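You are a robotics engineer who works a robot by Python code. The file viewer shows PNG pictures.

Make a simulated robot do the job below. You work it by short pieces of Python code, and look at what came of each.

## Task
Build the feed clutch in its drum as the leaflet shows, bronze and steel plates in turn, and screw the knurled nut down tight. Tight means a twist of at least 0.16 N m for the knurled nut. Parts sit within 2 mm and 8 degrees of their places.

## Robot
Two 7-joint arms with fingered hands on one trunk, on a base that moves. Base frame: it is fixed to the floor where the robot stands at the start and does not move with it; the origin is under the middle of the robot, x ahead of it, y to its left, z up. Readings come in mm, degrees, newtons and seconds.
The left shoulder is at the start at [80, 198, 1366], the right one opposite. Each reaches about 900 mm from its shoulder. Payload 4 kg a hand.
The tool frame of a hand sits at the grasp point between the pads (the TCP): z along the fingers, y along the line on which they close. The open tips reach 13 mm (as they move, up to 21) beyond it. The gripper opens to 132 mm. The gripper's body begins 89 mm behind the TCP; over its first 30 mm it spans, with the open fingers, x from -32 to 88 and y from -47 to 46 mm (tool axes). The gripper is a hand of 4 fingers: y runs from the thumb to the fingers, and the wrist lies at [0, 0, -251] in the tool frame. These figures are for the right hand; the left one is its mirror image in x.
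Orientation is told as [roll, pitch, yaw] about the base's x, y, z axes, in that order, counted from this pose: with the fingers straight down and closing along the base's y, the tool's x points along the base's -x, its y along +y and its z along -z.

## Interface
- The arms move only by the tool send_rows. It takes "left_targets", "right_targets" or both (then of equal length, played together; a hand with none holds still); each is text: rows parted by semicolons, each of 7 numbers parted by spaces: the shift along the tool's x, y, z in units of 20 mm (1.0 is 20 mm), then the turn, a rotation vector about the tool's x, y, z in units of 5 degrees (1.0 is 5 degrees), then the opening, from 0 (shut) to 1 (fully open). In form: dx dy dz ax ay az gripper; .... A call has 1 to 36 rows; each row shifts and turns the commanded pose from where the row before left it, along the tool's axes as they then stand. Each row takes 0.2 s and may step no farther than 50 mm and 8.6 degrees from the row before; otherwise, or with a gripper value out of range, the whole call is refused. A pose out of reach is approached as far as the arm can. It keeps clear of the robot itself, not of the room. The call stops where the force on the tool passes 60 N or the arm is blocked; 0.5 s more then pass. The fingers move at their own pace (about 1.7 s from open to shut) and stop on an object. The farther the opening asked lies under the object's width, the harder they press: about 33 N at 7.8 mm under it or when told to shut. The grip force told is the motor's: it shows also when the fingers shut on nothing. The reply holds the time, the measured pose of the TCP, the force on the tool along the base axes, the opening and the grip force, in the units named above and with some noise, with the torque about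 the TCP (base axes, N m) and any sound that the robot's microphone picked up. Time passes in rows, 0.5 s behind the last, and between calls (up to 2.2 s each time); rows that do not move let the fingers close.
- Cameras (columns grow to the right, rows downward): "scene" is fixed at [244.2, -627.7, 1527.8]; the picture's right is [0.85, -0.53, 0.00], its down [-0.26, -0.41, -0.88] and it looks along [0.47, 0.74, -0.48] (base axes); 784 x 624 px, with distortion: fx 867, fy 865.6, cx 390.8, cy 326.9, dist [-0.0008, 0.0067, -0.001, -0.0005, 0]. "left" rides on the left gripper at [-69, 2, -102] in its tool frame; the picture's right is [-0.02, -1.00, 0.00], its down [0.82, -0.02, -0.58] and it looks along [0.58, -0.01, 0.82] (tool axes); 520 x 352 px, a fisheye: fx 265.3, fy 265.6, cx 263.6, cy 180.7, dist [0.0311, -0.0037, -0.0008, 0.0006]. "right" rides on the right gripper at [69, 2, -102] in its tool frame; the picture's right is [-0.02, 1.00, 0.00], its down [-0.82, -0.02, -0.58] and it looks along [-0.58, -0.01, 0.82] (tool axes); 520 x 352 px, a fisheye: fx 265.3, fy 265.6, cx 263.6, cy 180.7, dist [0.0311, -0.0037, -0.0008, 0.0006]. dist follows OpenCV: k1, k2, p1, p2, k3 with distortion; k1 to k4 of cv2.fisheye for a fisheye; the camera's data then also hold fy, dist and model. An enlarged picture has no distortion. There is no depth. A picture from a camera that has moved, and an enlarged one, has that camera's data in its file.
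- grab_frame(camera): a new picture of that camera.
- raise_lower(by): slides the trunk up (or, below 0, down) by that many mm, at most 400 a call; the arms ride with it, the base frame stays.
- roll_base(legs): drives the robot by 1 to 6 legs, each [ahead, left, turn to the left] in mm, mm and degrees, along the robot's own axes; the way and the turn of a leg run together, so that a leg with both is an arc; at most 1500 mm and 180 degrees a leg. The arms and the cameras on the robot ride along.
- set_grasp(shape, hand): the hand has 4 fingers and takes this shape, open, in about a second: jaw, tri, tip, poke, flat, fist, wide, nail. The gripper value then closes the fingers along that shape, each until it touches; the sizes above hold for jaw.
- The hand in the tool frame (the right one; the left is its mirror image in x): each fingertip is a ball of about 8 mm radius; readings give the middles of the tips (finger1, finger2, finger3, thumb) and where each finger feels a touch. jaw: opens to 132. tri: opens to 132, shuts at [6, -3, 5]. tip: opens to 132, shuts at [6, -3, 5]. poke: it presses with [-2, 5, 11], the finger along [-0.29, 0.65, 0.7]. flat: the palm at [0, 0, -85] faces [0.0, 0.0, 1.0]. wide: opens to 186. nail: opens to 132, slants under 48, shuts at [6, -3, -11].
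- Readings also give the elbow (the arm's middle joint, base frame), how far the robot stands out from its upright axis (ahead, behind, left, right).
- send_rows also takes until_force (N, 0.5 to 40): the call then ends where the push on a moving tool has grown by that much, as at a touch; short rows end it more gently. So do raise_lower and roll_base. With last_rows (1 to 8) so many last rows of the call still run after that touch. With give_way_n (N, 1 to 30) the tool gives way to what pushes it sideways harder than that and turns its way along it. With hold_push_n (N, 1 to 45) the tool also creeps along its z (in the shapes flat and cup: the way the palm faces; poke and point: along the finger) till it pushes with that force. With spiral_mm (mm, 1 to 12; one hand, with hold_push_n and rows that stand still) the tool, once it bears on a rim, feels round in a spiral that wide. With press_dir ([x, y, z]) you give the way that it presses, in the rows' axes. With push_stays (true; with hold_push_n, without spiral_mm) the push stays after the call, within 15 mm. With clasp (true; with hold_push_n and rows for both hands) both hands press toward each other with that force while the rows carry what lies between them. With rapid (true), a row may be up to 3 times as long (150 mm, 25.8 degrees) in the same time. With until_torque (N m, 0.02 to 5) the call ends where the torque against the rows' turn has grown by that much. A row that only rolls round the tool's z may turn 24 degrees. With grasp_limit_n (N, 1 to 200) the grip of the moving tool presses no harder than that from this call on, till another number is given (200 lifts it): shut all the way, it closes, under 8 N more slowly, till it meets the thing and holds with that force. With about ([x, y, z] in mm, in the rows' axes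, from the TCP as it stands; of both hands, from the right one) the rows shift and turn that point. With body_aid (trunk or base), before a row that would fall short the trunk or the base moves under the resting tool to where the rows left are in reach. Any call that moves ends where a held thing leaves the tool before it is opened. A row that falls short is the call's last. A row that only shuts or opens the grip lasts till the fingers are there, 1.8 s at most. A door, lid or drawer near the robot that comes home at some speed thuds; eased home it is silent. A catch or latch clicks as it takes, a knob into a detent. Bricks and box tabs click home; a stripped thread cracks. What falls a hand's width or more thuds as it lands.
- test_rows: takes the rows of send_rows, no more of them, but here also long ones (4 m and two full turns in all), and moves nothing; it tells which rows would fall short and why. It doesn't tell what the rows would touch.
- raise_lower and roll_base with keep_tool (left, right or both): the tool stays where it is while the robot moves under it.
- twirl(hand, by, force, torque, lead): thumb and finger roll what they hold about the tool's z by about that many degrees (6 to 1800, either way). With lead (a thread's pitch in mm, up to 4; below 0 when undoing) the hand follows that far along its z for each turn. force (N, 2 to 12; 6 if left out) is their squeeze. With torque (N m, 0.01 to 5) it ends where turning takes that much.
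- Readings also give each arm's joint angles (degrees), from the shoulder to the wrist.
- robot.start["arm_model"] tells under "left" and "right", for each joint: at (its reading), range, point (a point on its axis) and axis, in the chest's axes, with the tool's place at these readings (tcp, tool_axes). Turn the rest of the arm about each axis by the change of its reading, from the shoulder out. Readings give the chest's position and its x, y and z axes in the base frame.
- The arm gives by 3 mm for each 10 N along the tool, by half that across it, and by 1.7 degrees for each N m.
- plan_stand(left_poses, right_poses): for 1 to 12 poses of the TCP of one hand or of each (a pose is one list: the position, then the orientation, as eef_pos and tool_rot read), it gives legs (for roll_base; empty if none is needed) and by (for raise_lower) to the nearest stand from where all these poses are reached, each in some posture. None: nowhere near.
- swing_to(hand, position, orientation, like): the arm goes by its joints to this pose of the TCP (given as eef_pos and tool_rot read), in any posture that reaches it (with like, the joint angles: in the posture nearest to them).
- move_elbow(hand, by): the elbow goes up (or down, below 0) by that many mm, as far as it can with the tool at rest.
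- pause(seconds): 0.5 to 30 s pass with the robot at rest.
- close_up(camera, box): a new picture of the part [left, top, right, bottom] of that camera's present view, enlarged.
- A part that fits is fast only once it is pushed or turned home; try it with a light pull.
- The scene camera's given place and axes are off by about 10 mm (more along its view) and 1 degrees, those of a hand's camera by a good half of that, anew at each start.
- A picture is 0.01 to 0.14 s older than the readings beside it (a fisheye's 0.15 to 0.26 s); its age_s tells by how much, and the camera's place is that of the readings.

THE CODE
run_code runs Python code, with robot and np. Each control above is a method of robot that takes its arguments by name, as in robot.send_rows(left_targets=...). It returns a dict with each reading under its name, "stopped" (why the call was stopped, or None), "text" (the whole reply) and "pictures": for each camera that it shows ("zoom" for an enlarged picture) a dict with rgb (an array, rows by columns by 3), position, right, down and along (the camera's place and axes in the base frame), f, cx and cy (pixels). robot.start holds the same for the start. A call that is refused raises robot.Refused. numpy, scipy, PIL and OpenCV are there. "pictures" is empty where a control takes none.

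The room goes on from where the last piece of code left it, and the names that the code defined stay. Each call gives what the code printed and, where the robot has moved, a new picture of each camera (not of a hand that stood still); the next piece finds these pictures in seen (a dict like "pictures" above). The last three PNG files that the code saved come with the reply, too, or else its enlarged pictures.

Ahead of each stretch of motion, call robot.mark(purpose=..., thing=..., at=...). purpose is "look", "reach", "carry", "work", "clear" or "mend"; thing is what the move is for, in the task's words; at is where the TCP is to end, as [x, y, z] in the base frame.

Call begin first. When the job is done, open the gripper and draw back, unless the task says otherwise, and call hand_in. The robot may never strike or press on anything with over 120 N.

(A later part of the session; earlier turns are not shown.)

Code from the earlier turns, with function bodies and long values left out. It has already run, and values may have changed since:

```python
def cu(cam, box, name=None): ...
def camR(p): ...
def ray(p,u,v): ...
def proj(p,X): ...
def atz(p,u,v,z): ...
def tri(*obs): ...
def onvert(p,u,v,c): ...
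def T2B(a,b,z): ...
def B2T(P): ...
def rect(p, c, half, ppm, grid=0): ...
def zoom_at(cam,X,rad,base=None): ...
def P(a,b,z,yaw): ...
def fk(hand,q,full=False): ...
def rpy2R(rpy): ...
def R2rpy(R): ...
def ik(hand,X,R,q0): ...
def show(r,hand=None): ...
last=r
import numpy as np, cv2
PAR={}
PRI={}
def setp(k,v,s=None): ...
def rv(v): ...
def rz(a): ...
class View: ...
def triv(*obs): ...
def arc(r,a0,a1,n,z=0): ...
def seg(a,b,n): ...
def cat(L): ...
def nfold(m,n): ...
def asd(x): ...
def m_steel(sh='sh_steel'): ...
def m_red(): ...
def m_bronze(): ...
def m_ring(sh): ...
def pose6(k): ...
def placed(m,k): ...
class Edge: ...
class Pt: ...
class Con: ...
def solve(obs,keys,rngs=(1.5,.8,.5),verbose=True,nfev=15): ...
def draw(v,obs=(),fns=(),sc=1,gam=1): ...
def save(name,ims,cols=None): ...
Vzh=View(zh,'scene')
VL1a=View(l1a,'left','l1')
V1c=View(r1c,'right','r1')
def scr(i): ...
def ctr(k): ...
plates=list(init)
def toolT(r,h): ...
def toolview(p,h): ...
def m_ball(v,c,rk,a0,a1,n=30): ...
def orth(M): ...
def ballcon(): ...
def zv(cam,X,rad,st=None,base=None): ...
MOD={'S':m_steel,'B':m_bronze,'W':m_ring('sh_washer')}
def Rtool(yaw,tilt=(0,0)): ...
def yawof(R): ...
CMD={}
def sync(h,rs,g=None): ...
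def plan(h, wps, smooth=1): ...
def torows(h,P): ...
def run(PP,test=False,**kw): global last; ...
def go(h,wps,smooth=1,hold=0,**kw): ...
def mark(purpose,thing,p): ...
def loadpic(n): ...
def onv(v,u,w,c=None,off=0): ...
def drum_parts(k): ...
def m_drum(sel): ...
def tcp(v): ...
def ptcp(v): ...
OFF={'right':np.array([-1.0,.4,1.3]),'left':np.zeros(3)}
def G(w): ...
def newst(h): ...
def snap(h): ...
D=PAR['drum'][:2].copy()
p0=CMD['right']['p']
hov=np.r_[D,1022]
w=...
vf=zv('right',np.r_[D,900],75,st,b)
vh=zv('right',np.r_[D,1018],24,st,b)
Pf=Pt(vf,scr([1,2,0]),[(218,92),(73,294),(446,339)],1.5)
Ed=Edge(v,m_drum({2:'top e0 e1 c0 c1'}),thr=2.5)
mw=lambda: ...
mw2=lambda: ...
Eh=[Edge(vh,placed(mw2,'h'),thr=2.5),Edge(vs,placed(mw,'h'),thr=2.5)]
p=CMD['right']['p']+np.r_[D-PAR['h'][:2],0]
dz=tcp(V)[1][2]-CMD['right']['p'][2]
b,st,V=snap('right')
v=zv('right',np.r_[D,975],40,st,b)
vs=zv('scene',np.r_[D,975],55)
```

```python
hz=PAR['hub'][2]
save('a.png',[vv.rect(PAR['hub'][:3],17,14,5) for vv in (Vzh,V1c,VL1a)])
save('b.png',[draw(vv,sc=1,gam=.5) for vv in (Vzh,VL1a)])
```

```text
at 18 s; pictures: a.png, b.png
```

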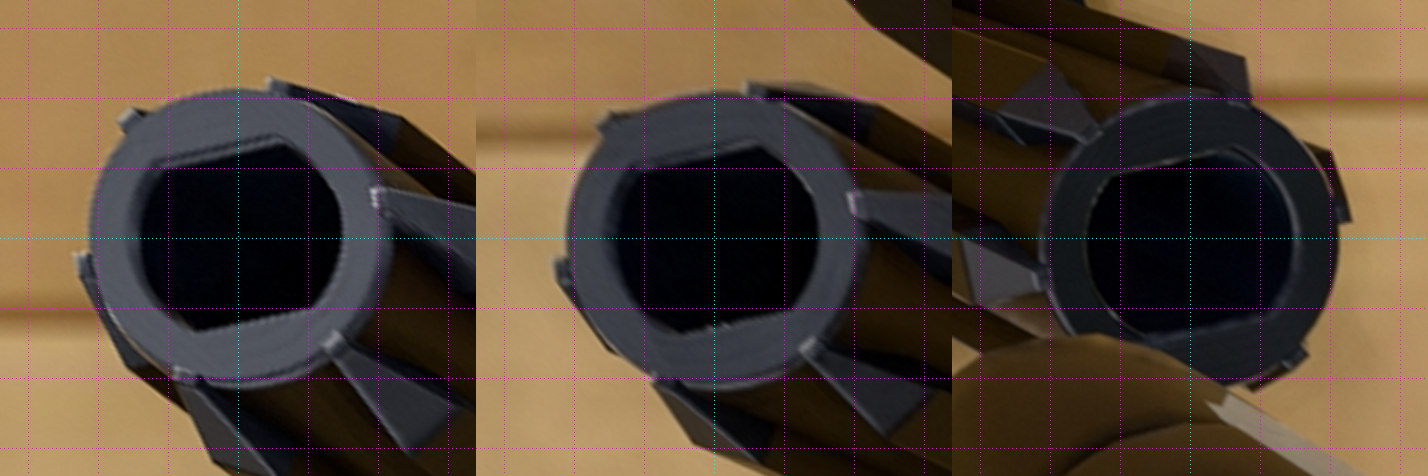

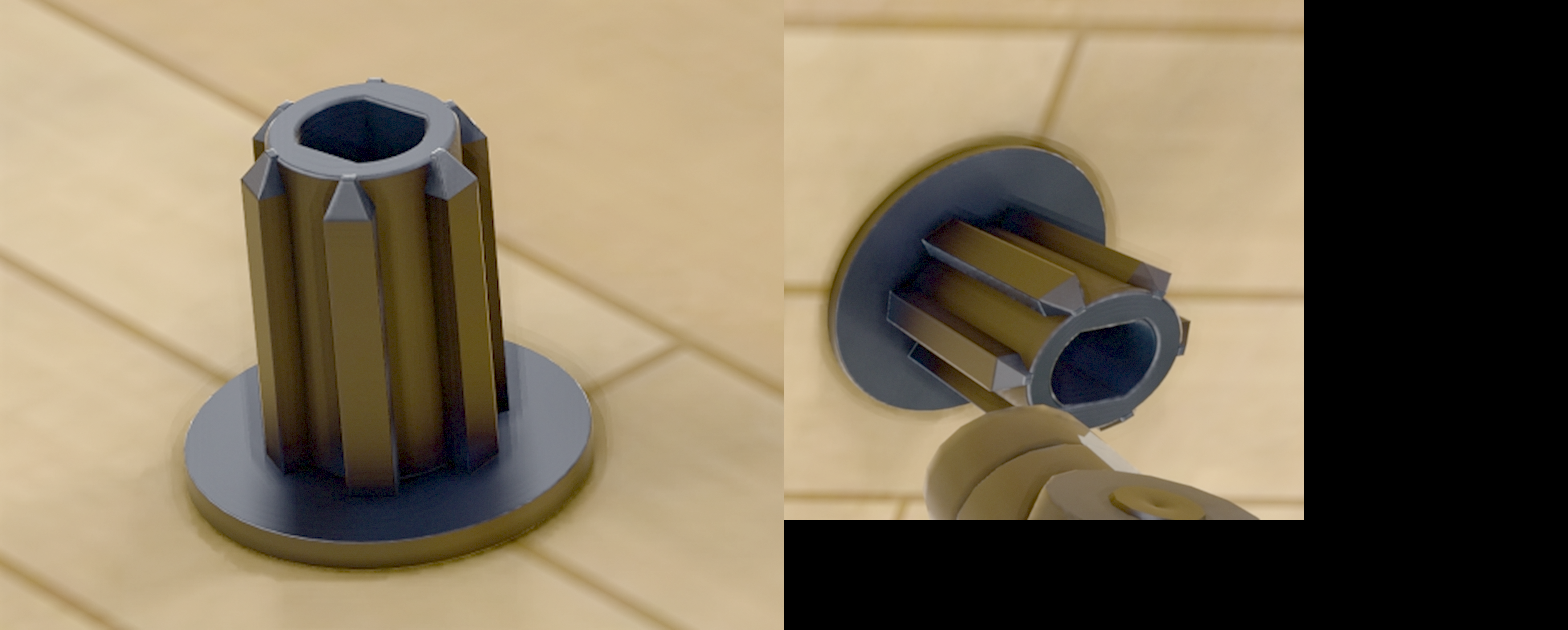

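```python
setp('sh_hub',[10.7,13.8,5.6,3.7,44.8,3.5,23.4,7.5,6.0,36],[.5,.5,.5,.5,1,.5,.5,.5,.5,10]) # core r, spline r, width, chamfer h, height, flange t, flange R, bore r, flat, spline phase
def hub_parts():
    rc,rs,w,ch,H,ft,R,rb_,fl,ph=PAR['sh_hub']; out={}; a=np.degrees(np.arccos(fl/rb_)); y=np.sqrt(rb_**2-fl**2)-.5
    out['bore']=nfold(cat([seg([fl,-y,0],[fl,y,0],8),arc(rb_,a+4,176-a,10)]),2)
    for k in range(6):
        Rk=rz(ph+60*k); h=w/2
        for n,m in {'a':seg([rs,h,-ch-.5],[rs,h,-H+ft+1],10),'b':seg([rs,-h,-ch-.5],[rs,-h,-H+ft+1],10),'c':seg([rs,-h+.4,-ch],[rs,h-.4,-ch],4),'r':arc(rc,12,48,4)}.items(): out[n+str(k)]=(m[0]@Rk.T,m[1]@Rk.T)
    return out
def m_hub(sel,fl=None,flb=None,key='hub'):
    def f():
        d=hub_parts(); L=[d[n] for n in sel.split()]; s=PAR['sh_hub']
        for (a,b) in (fl or []): L.append(arc(s[6],a,b,int(abs(b-a)/7),-s[4]+s[5]))
        for (a,b) in (flb or []): L.append(arc(s[6],a,b,int(abs(b-a)/7),-s[4]))
        return cat(L)
    return placed(f,key)
PAR['hub'][3]=11
EH=[Edge(Vzh,m_hub('bore a3 b3 c3 c2 c4 b2 a2 a4 b4 a5 r0 r5 r2 r3',[(80,345)],[(150,280)]),sig=2,thr=2),
    Edge(VL1a,m_hub('bore a0 b0 c0 a1 b1 c1 c5 b5 r3 r4 r0',[(-45,140)]),thr=2),
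    Edge(V1c,m_hub('bore a2 b2 c2 a3 b3 c3 r0 r1',[(110,230)]),thr=2)]
_=solve(EH,['hub','sh_hub','l1'],rngs=(.9,.6,.4))
save('a.png',[draw(Vzh,EH,gam=.5),draw(VL1a,EH,gam=.5,sc=1.2)])
vq=zv('right',np.r_[D,992],13,st,b)
Pf=Pt(v,scr([2]),[(11,113)],1.5); Ed=Edge(v,m_drum({2:'top e0 e1 c0 c1'}),thr=2.5); Et=Edge(vq,m_drum({'tip':(-180,180)}),thr=2.5)
_=solve([Pf],[st],rngs=(None,),verbose=False); _=solve([Pf,Ed,Et],[st],rngs=(.8,.5,.3)); ptcp(V)
save('b.png',[draw(vq,[Et],sc=1.4),vq.rect(np.r_[D,989.5],12,30,2)])
```

```text
hub [694.58 174.82 924.97  12.07] +- [0.11 0.17 0.12 1.28]
sh_hub [10.81 13.98  5.57  3.3  44.67  4.16 23.21  7.25  5.84 30.19] +- [0.06 0.03 0.06 0.09 0.09 0.1  0.05 0.04 0.05 1.29]
l1 [-0.35 -0.83  0.07  0.03  0.15 -0.05] +- [0.33 0.41 0.32 0.08 0.07 0.09]
res [(187, 0.54), (136, 0.53), (106, 0.33)]
r14 [ 0.39 -1.86 -0.22  0.04  0.07 -0.12] +- [0.19 0.18 0.12 0.07 0.07 0.09]
res [(2, 1.39), (42, 0.4), (13, 0.48)]
tcp [753.05  28.47 983.73] yaw 45.11 tilt [ 0.19 -0.01] err [-2.23 -1.13  1.45]
at 18 s; pictures: a.png, b.png
```

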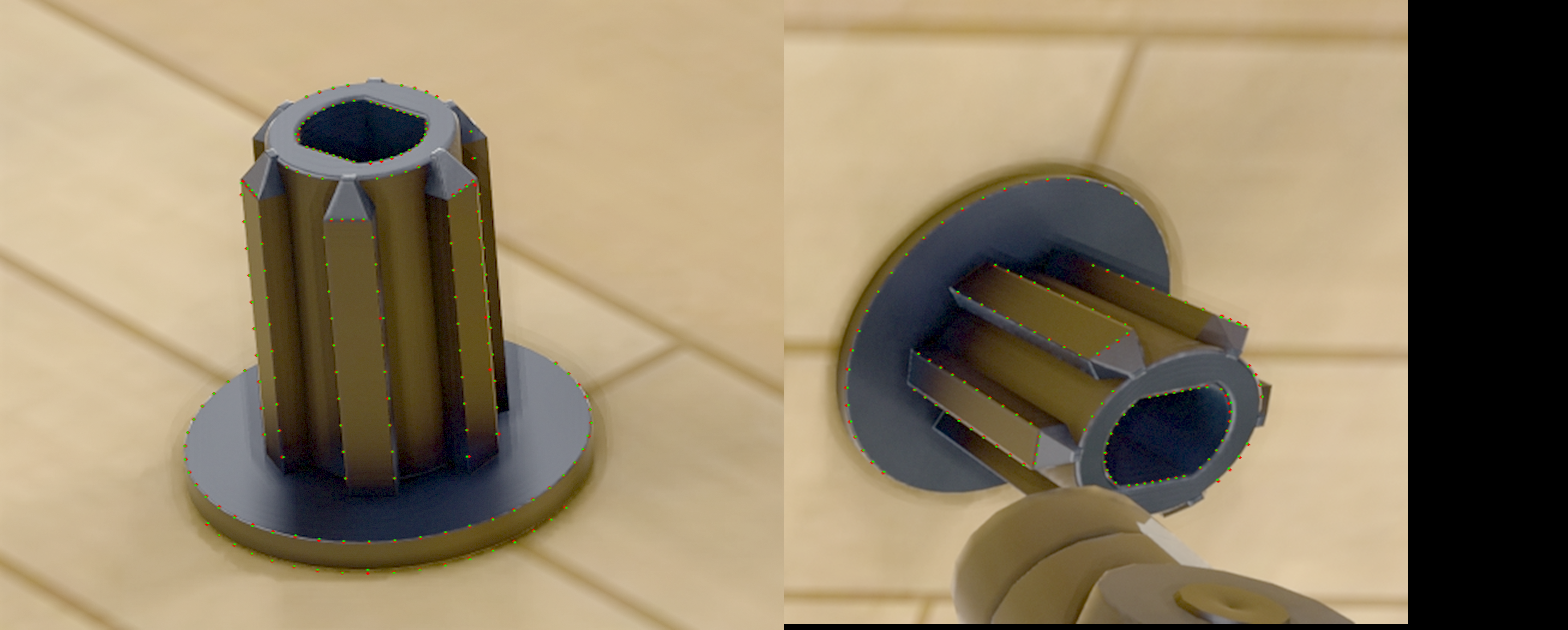

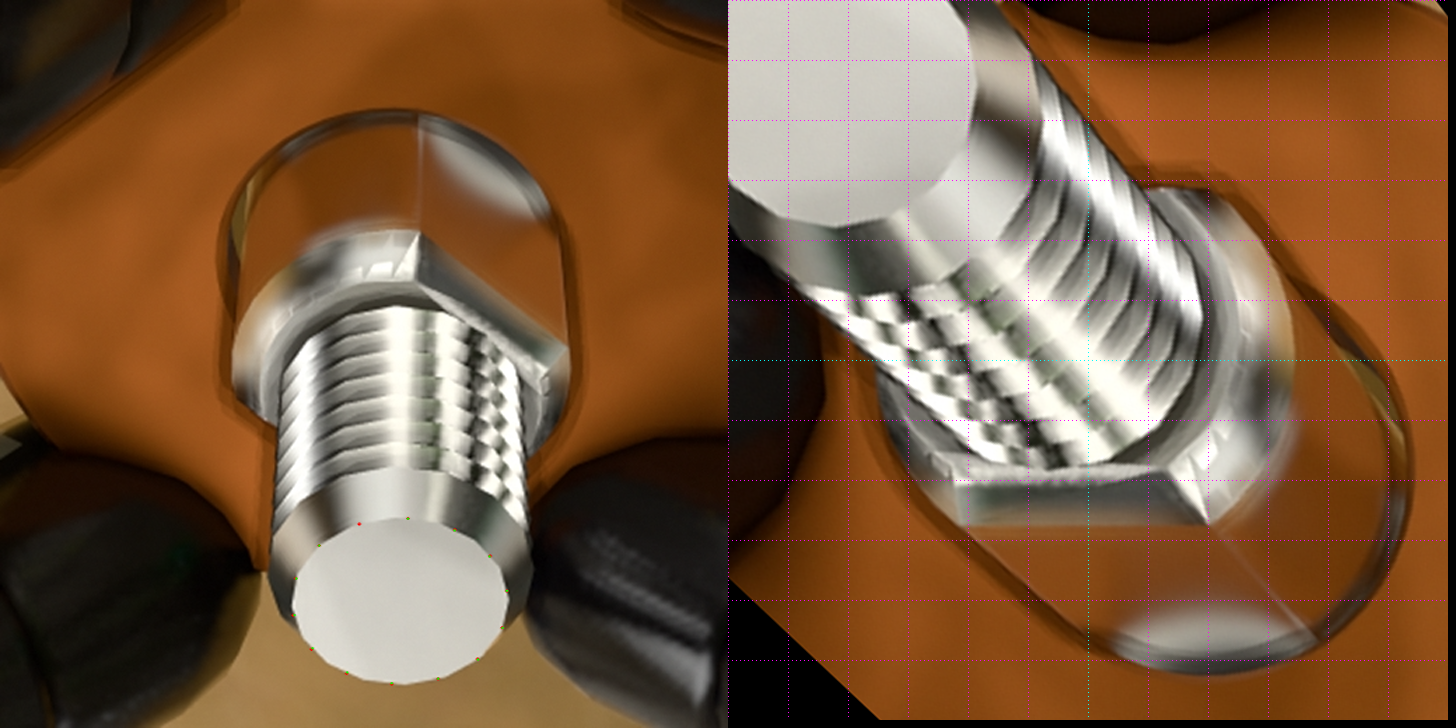

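```python
PAR['hub'][3]+=PAR['sh_hub'][9]-30; PAR['sh_hub'][9]=30; PAR['sh_hub'][5]=3.6; PAR['sh_hub'][4]=44.1
p=CMD['right']['p']
mark('clear','copper washer',np.r_[D,1034])
r=go('right',[(None,None,G(36),1)],smooth=0)
vs=zv('scene',np.r_[D,950],60)
b,st,V=snap('right'); v=zv('right',np.r_[D,940],45,st,b)
save('a.png',[draw(v),draw(vs)])
```

```text
right n 1 t 19.7 T [753.37  29.69 984.  ] yaw 45.30 err [-1.91  0.09  1.72] tilt [ 0.21 -0.07] F [ 1.32 -0.48  0.3 ] M [0.01 0.01 0.  ] w 38.9 g 0.0
   tips [[18.3, 27.2, 5.0], [-17.3, 25.7, 5.0], [-17.8, -26.6, 4.6], [18.9, -25.9, 5.4]]
   > left_mean force: [0.07, -0.02, 0.01]
   > right_mean force: [-0.44, 0.24, 0.01]
   > right joints allow a turn about the tool's z of: [240.0, -130.0]
at 20 s; pictures: scene, right, a.png
```

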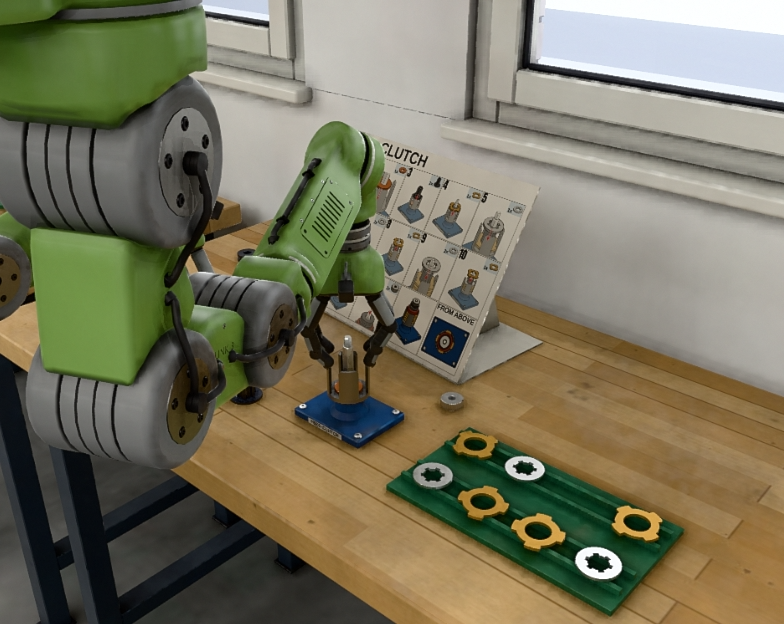

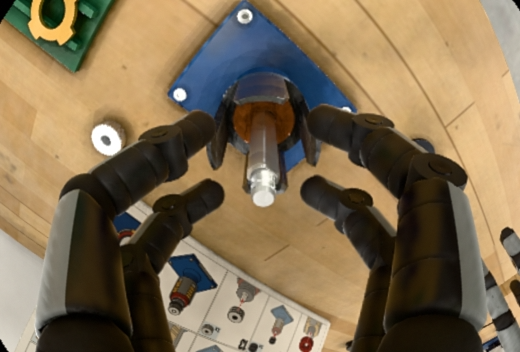

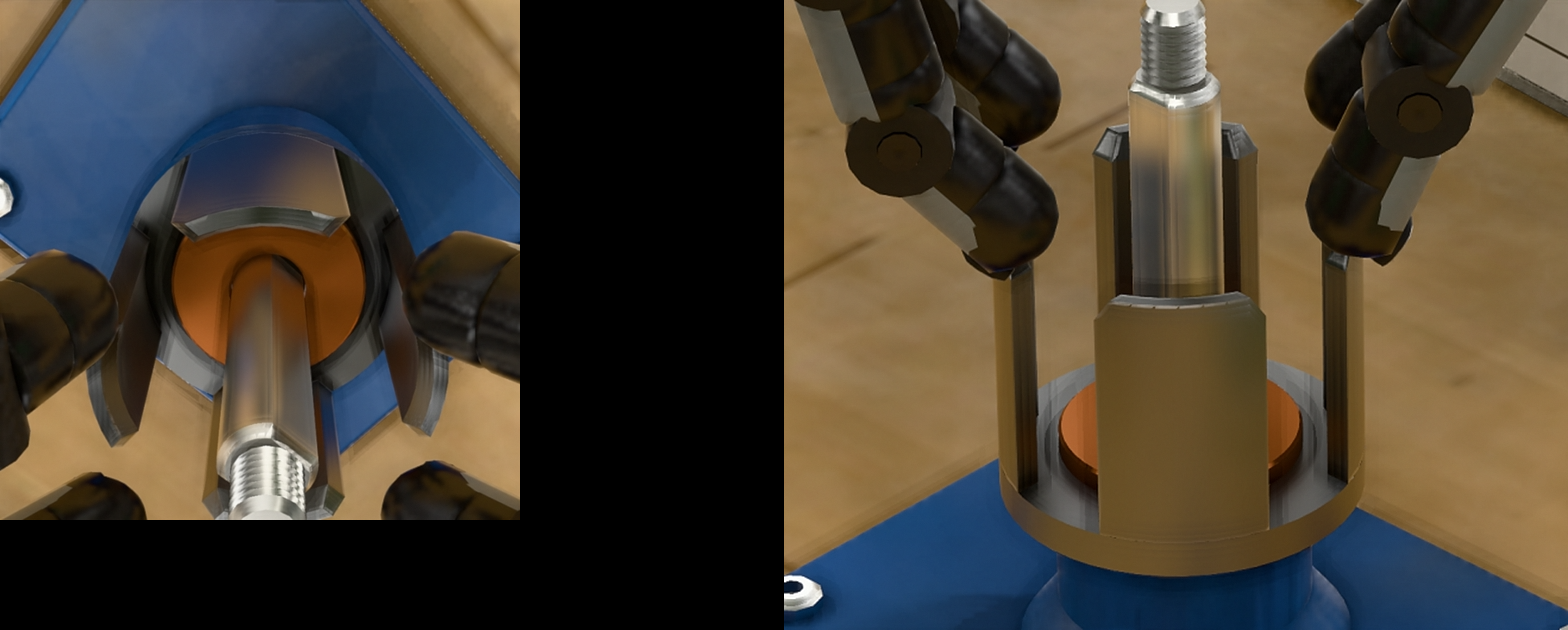

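```python
Vnut1=zv('right',[870,-55,890],28,st,b)
def u2(a): return np.array([np.cos(np.radians(a)),np.sin(np.radians(a))])
yh=PAR['hub'][3]-90
Hp=np.r_[PAR['hub'][:2]-18*u2(yh),923.5]
p=CMD['right']['p']
PR=plan('right',[(p+[0,0,52],None,G(44),20),([730,-110,1040],62,G(56),40),([715,-215,1035],75,G(62),35)])
PL=plan('left',[([685,260,985],-35,G(90),12),(Hp+[0,8,35],yh+4,G(48),18),(Hp+[0,0,20],yh,G(42),9)])
run({'left':PL,'right':PR},test=True)
mark('reach','splined hub',Hp+[0,0,20])
r=run({'left':PL+[PL[-1]],'right':PR})
b,st,V=snap('left'); v=zv('left',PAR['hub'][:3]-[0,0,20],36,st,b); vf=zv('left',np.r_[D,920],75,st,b)
save('a.png',[draw(v,fns=[m_hub('bore c0 c1 c2 c3 c4 c5',[(0,360)])],gam=.6),draw(vf,fns=[scr([0,1,2,3])])])
```

```text
13 rows: every row is in reach
left fingertips at the last pose, as now bent (base frame): [[684.0, 394.0, 938.0], [667.0, 426.0, 938.0], [536.0, 355.0, 938.0], [553.0, 324.0, 938.0]]
right fingertips at the last pose, as now bent (base frame): [[719.0, -28.0, 1031.0], [720.0, 8.0, 1031.0], [773.0, 9.0, 1031.0], [772.0, -28.0, 1031.0]]
left n 14 t 23.5 T [688.73 191.37 943.4 ] yaw -77.60 err [-2.03 -1.04 -0.1 ] tilt [ 0.12 -0.08] F [ 0.49 -0.45 -0.2 ] M [ 0.01 -0.   -0.02] w 42.9 g 0.0
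   tips [[-17.9, 29.4, 5.6], [18.5, 28.9, 4.8], [17.9, -29.1, 5.0], [-18.2, -29.2, 4.7]]
right n 14 t 23.5 T [ 714.84 -216.42 1035.4 ] yaw 75.00 err [-0.16 -1.42  0.4 ] tilt [-0.12 -0.07] F [0.07 1.33 0.1 ] M [ 0.06 -0.01  0.04] w 61.3 g 0.2
   tips [[18.0, 37.8, 4.9], [-18.3, 39.2, 5.4], [-19.0, -38.1, 4.9], [19.2, -39.1, 5.6]]
   > left joints allow a turn about the tool's z of: [260.0, -100.0]
   > right joints allow a turn about the tool's z of: [270.0, -70.0]
Traceback (most recent call last):
  File "code37", line 12, in <module>
    b,st,V=snap('left'); v=zv('left',PAR['hub'][:3]-[0,0,20],36,st,b); vf=zv('left',np.r_[D,920],75,st,b)
                                                                          ~~^^^^^^^^^^^^^^^^^^^^^^^^^^^^^
  File "code18", line 8, in zv
    return View(cu(cam,box),cam,st)
                ~~^^^^^^^^^
  File "code1", line 7, in cu
    r=robot.close_up(camera=cam, box=box)
Refused: -55 is not a number from 0 to 352
at 24 s; pictures: scene, right, left, 108_zoom.png, 112_zoom.png
```

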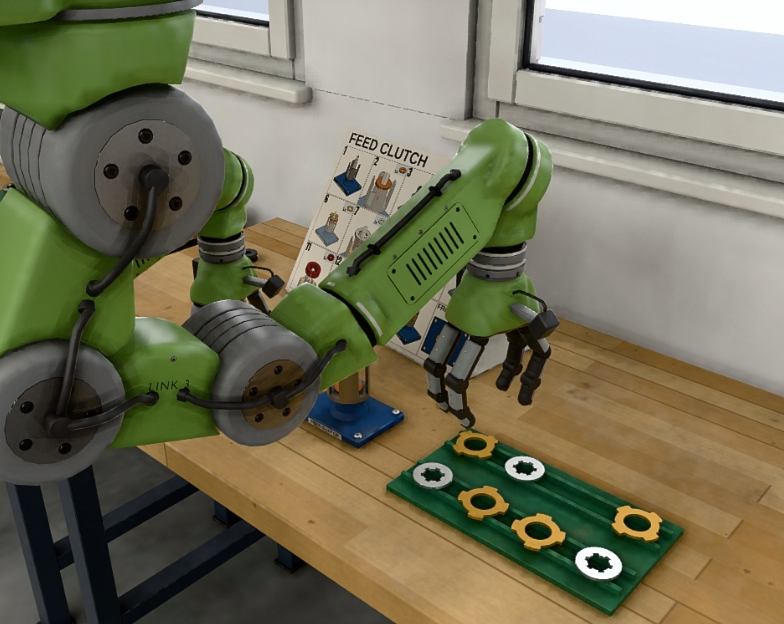

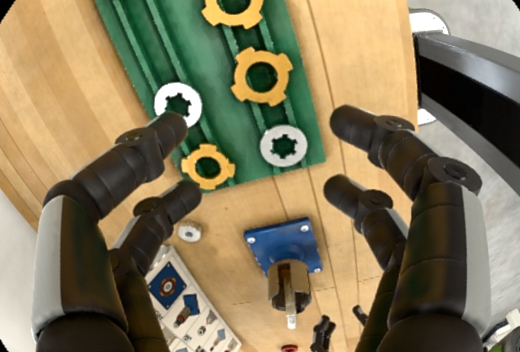

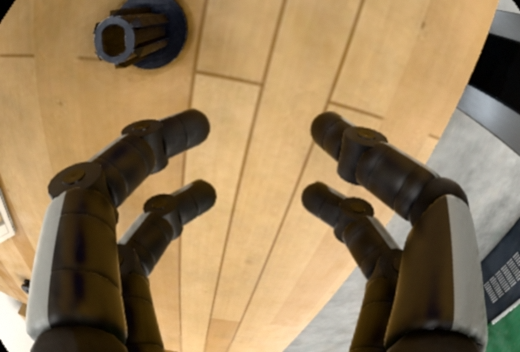

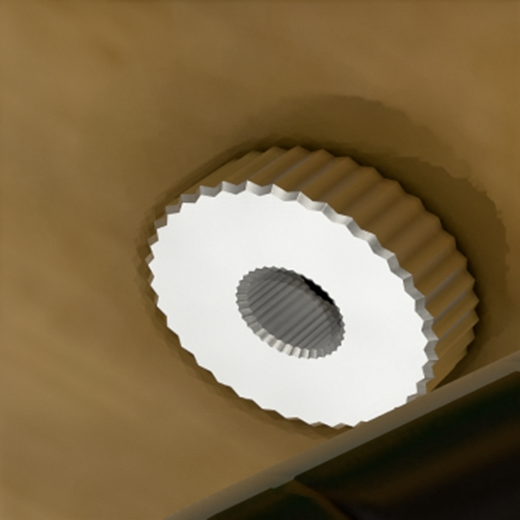

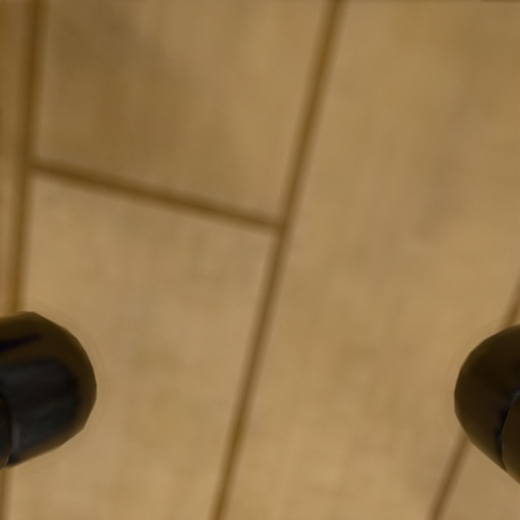

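```python
print(last['text'])
ptcp(V); print(V.o,V.R)
print('top',V.atz(114,39,925),'flange',V.atz(152,34,884))
print('predicted',V.proj(PAR['hub'][:3]))
br,str_,Vr=snap('right'); ptcp(Vr)
vr=View(cu('right',[230,200,390,352]),'right',str_)
vl=View(cu('left',[80,0,200,90]),'left',st)
save('a.png',[draw(vr,fns=[m_hub('bore',[(0,360)]),scr([0,1,2,3])],sc=1.4),draw(vl,sc=1.4,gam=.6)])
save('b.png',[draw(V,sc=2)])
```

```text
t: 23.5
left_eef_pos: [609.3, 373.8, 943.4]
left_tool_rot: [0.1, -0.1, -61.6]
left_contact_force: [0.6, -0.3, -0.2]
left_moment: [0.01, 0.0, -0.02]
left_gripper_width: 42.9
left_grasp_force: 0.0
left_shape: jaw
left_fingertips: [[-17.9, 29.4, 5.6], [18.5, 28.9, 4.8], [17.9, -29.1, 5.0], [-18.2, -29.2, 4.7]]
left_joint angles: [-7.3, -29.6, 65.1, 77.6, 60.9, -148.9, 80.8]
left_elbow: [317.4, 330.1, 1107.8]
right_eef_pos: [746.8, -11.0, 1035.4]
right_tool_rot: [0.1, 0.1, 91.0]
right_contact_force: [-0.3, 1.3, 0.1]
right_moment: [0.06, 0.01, 0.04]
right_gripper_width: 61.3
right_grasp_force: 0.2
right_shape: tip
right_fingertips: [[18.0, 37.8, 4.9], [-18.3, 39.2, 5.4], [-19.0, -38.1, 4.9], [19.2, -39.1, 5.6]]
right_joint angles: [8.5, -29.3, 91.0, 56.6, 75.2, -164.9, -98.7]
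right_elbow: [462.3, -46.6, 1175.4]
left joints allow a turn about the tool's z of: [260.0, -100.0]
right joints allow a turn about the tool's z of: [270.0, -70.0]
trunk travel left (down, up): [-775.0, 65.0]
robot x, y, heading: [249.6, 113.5, 15.5]
stands out: [521.0, 275.0, 275.0, 346.0]
chest position: [250.9, 112.6, 1369.4]
chest axes: [[0.9632, 0.2687, -0.0015], [-0.2687, 0.9632, 0.0002], [0.0015, 0.0002, 1.0]]
tcp [689.63 191.13 943.35] yaw -77.66 tilt [0.07 0.06] err [-1.13 -1.28 -0.15]
[ 705.81  123.95 1045.3 ] [[-0.97 -0.24 -0.  ]
 [-0.19  0.79  0.58]
 [-0.14  0.56 -0.82]]
top [765.74 149.06 925.  ] flange [763.37 150.93 884.  ]
predicted [[257.4  118.44]]
tcp [ 714.34 -214.95 1034.91] yaw 75.03 tilt [0.05 0.08] err [-0.66  0.05 -0.09]
at 24 s; pictures: a.png, b.png
```

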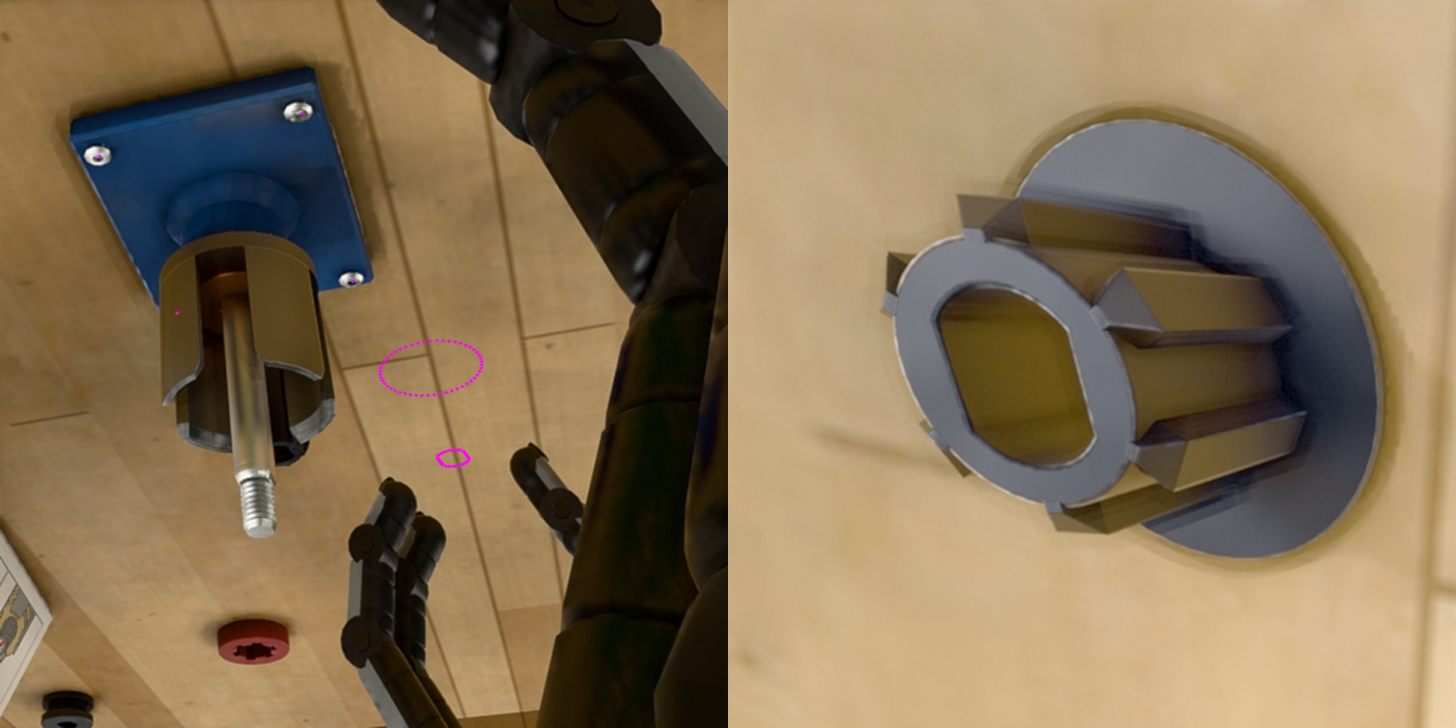

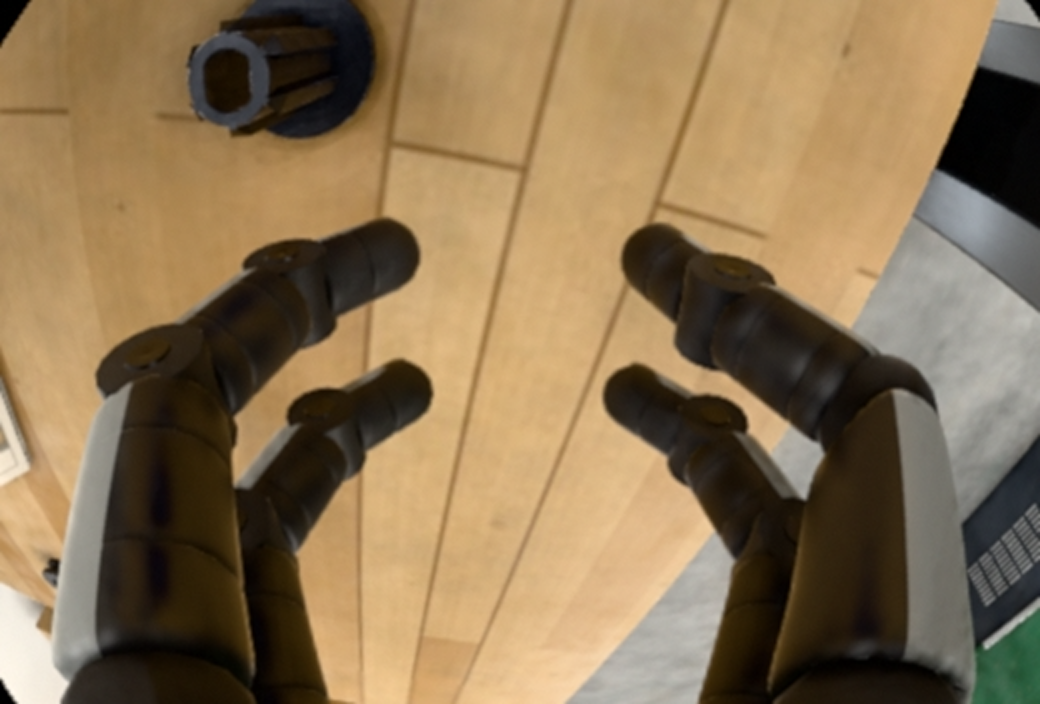

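```python
hub_old=PAR['hub'].copy()
X=vl.atz((1016-728)/1.4,372/1.4,925); print(X)
sp=[vl.atz((u-728)/1.4,w/1.4,925) for u,w in [(974,234),(1100,318),(1134,452),(1053,507),(927,428),(890,302)]]
print([round(float(np.degrees(np.arctan2(*(s-X)[1::-1]))),1) for s in sp])
fl=[vl.atz((u-728)/1.4,w/1.4,925) for u,w in [(1075,342),(1097,438),(936,318),(968,428)]]
print(np.degrees(np.arctan2(*(fl[1]-fl[0])[1::-1])),np.degrees(np.arctan2(*(fl[3]-fl[2])[1::-1])))
# other parts as seen by the right camera now
vt=View(cu('right',[140,0,320,200]),'right',str_)
save('a.png',[draw(vt,fns=[placed(MOD[k[0]],k) for k in plates if k!='W'],sc=1.6),draw(Vr,fns=[np.array([[870,-55,890.]])],sc=1.6)])
```

```text
[766.05 149.05 925.  ]
[-78.7, -142.6, 157.3, 99.2, 37.1, -16.2]
98.35643187249765 98.21060311838397
at 24 s; pictures: a.png
```

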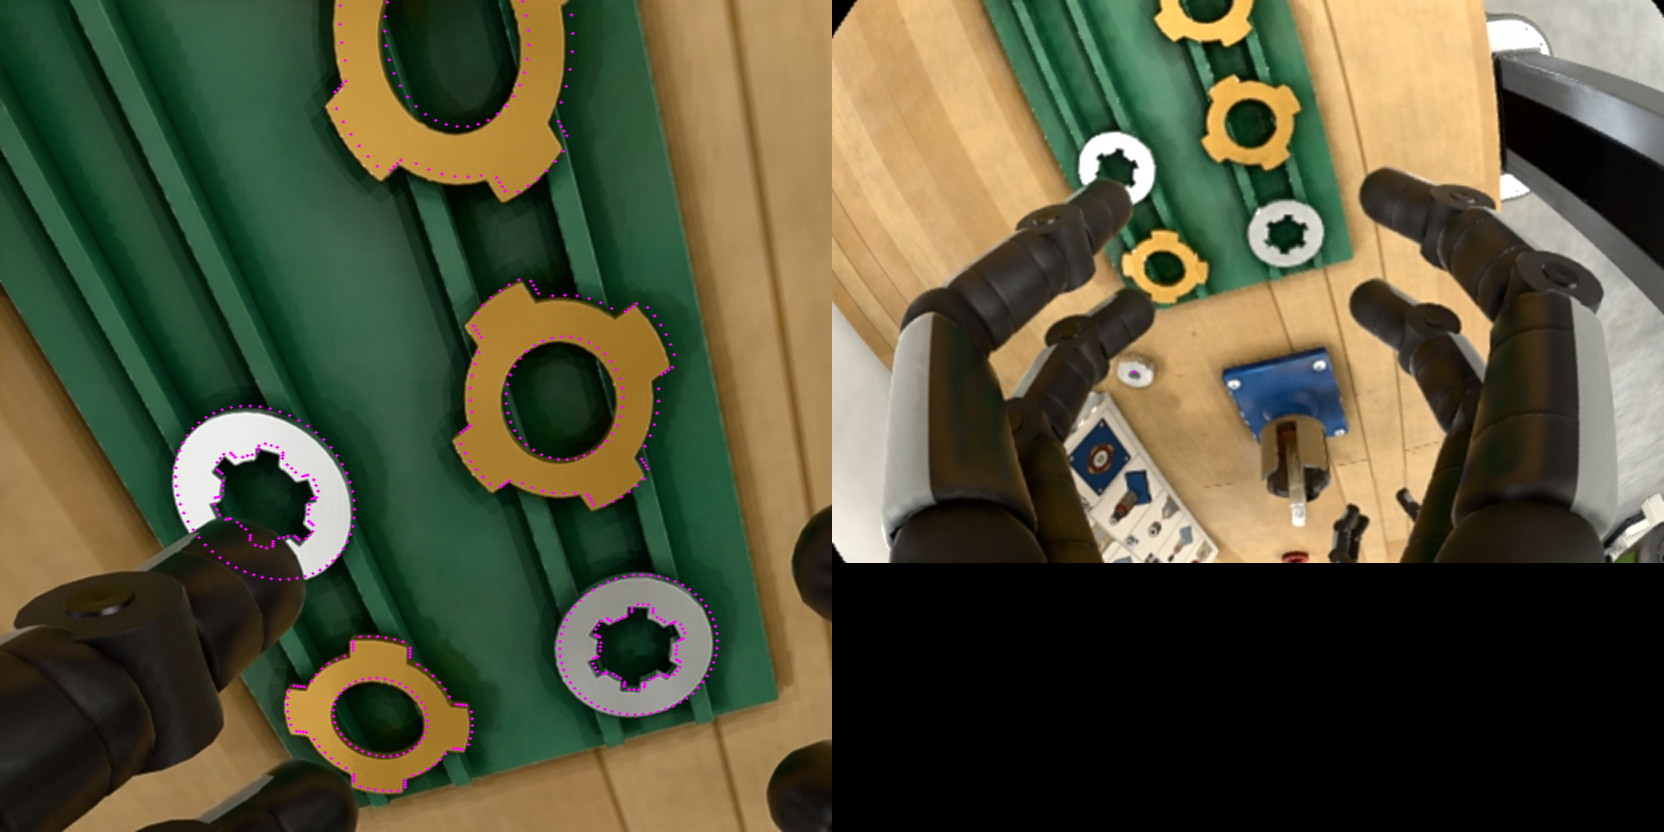

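```python
setp('hub',[766.05,149.05,925,9.3]); PRI.pop('hub',None)
e=Edge(vl,m_hub('bore a2 b2 c2 a3 b3 c3 c1 c4 r0 r1 r2 r3 r4 r5',[(110,290)]),thr=2)
zc=Con(lambda:(PAR['hub'][2]-925)/.7)
_=solve([e,zc],['hub'],rngs=(1,.6,.4))
save('b.png',draw(vl,[e],sc=1.4,gam=.6))
yh=PAR['hub'][3]-90
Hp=np.r_[PAR['hub'][:2]-18*u2(yh),923.5]
OFF['left']=np.array([-1.1,-1.2,0])
mark('mend','splined hub',Hp+[0,0,20])
p=CMD['left']['p']
r=go('left',[(p+[15,-4,12],None,None,20),(Hp+[-8,3,33]-OFF['left'],yh,None,25),(Hp+[0,0,20]-OFF['left'],yh,None,8)],hold=1)
b,st,V=snap('left'); v=zv('left',PAR['hub'][:3]-[0,0,20],36,st,b)
save('a.png',[draw(v,fns=[m_hub('bore c0 c1 c2 c3 c4 c5',[(0,360)])],gam=.6,sc=1.4)])
```

```text
hub [765.72 149.51 925.75  10.58] +- [0.1  0.05 0.2  0.25]
res [(138, 0.87)]
left n 8 t 25.3 T [760.68 168.04 942.5 ] yaw -79.50 err [-2.84 -0.37 -1.  ] tilt [-0.05  0.29] F [0.21 1.08 0.  ] M [ 0.03  0.   -0.03] w 42.7 g 0.0
   tips [[-17.9, 29.4, 5.6], [18.5, 28.9, 4.8], [17.9, -29.1, 5.0], [-18.2, -29.2, 4.7]]
   > left joints allow a turn about the tool's z of: [260.0, -110.0]
at 25 s; pictures: scene, left, b.png, a.png
```

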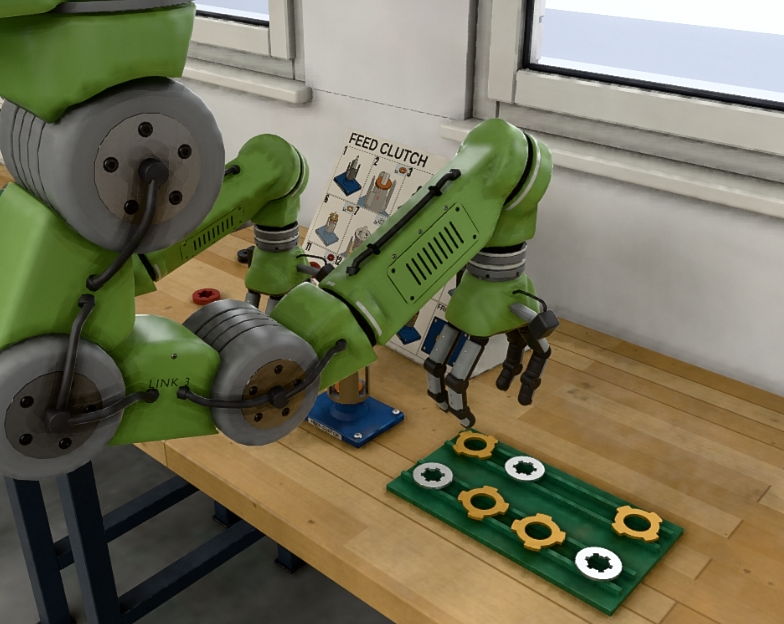

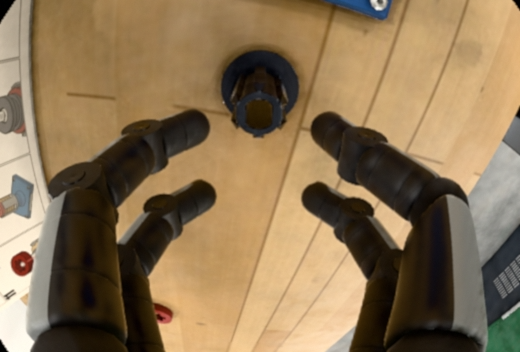

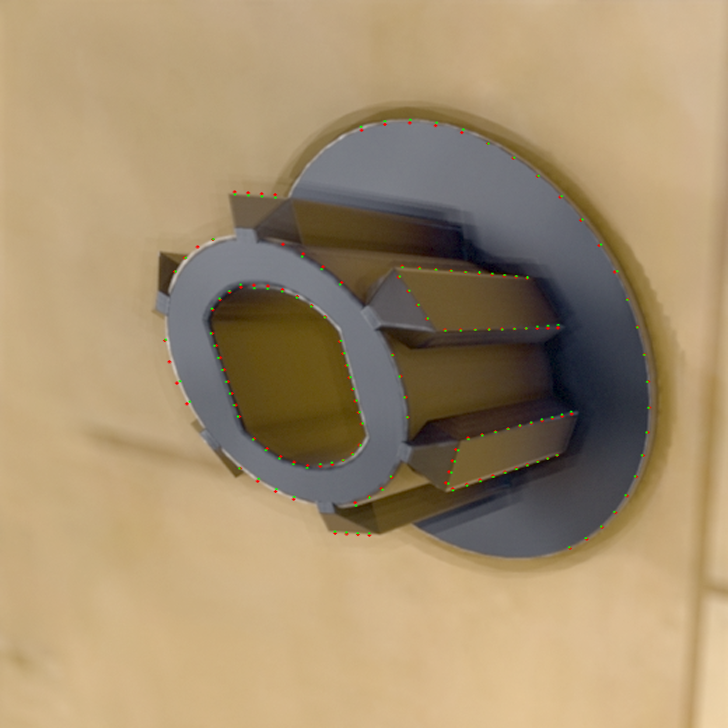

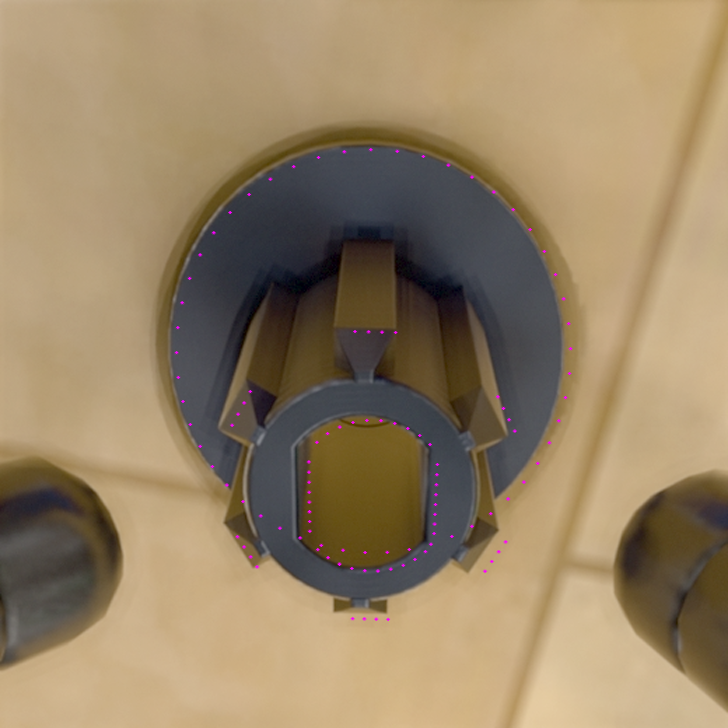

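```python
HSEL='bore a4 b4 c4 c3 c5 c0 c2 c1 a3 b5 r0 r1 r2 r3 r4 r5'
e2=Edge(v,m_hub(HSEL,[(135,405)]),thr=2)
_=solve([Pt(v,ctr('hub'),(362/1.4,492/1.4))],[st],rngs=(None,),verbose=False)
_=solve([e2],[st],rngs=(.8,.5),verbose=False)
PRI['sh_hub']=(PAR['sh_hub'].copy(),np.array([.2,.05,.2,.3,.5,.01,.1,.3,.3,.01]))
_=solve([e,e2,zc],['hub',st,vl.st,'sh_hub'],rngs=(.5,.4))
Rt,t=ptcp(V); print('hub in tool',Rt.T@(PAR['hub'][:3]-t))
save('b.png',draw(v,[e2],sc=1.4,gam=.6))
OFF['left']=t-CMD['left']['p']; dy=yawof(Rt)-yawof(CMD['left']['R'])
yh=PAR['hub'][3]-90
Hp=np.r_[PAR['hub'][:2]-18*u2(yh),PAR['hub'][2]-7+5]
mark('reach','splined hub',Hp)
r=go('left',[(Hp+[0,0,12]-OFF['left'],yh-dy,G(38),8),(Hp-OFF['left'],None,None,6)],smooth=0,until_force=6)
if not r['stopped']:
    r=go('left',[(None,None,G(13),1)],smooth=0,hold=1,grasp_limit_n=20)
b,st,V=snap('left'); v=zv('left',PAR['hub'][:3]-[0,0,15],36,st,b); save('a.png',draw(v,sc=1.4,gam=.6))
```

```text
hub [766.31 149.94 925.23  10.31] +- [0.59 0.59 0.48 0.19]
l18 [-0.54  0.05 -0.04  0.16 -0.08  0.04] +- [0.59 0.58 0.48 0.08 0.07 0.1 ]
l16 [ 0.54 -0.05 -0.26  0.21  0.07 -0.04] +- [0.59 0.58 0.48 0.07 0.09 0.1 ]
sh_hub [10.68 13.97  5.63  3.77 44.45  3.6  23.25  7.36  6.02 30.  ] +- [0.05 0.04 0.06 0.13 0.25 0.01 0.07 0.04 0.04 0.01]
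res [(140, 0.64), (161, 0.5)]
tcp [762.15 168.44 943.61] yaw -79.39 tilt [0.01 0.3 ] err [-1.37  0.03  0.11]
hub in tool [-19.04   0.66  18.29]
left n 4 t 26.5 T [762.58 167.39 923.  ] yaw -79.40 err [-1.88 -0.23 -0.11] tilt [0.06 0.21] F [-0.22 -0.04  0.5 ] M [-0.01  0.01  0.01] w 37.6 g 0.0
   tips [[-17.9, 26.7, 5.9], [17.6, 26.8, 5.2], [18.2, -27.1, 4.6], [-17.8, -26.7, 4.2]]
   > left joints allow a turn about the tool's z of: [260.0, -110.0]
left n 2 t 27.6 T [762.48 167.42 920.2 ] yaw -79.50 err [-1.97 -0.2  -2.91] tilt [-0.04  0.2 ] F [ 0.33 -0.3   0.4 ] M [0.02 0.   0.  ] w 19.9 g 9.0
   tips [[-17.5, 17.2, 5.0], [18.2, 6.4, 1.1], [17.5, -6.2, 0.3], [-17.7, -18.2, 4.4]]
   > left_mean force: [-0.14, 0.16, 0.19]
   > left_touch: [[-18.7, 12.7, 4.5], -, -, [-19.2, -14.6, 4.7]]
   > right_mean force: [0.13, 0.06, 0.11]
   > left joints allow a turn about the tool's z of: [260.0, -110.0]
at 28 s; pictures: scene, left, b.png, a.png
```

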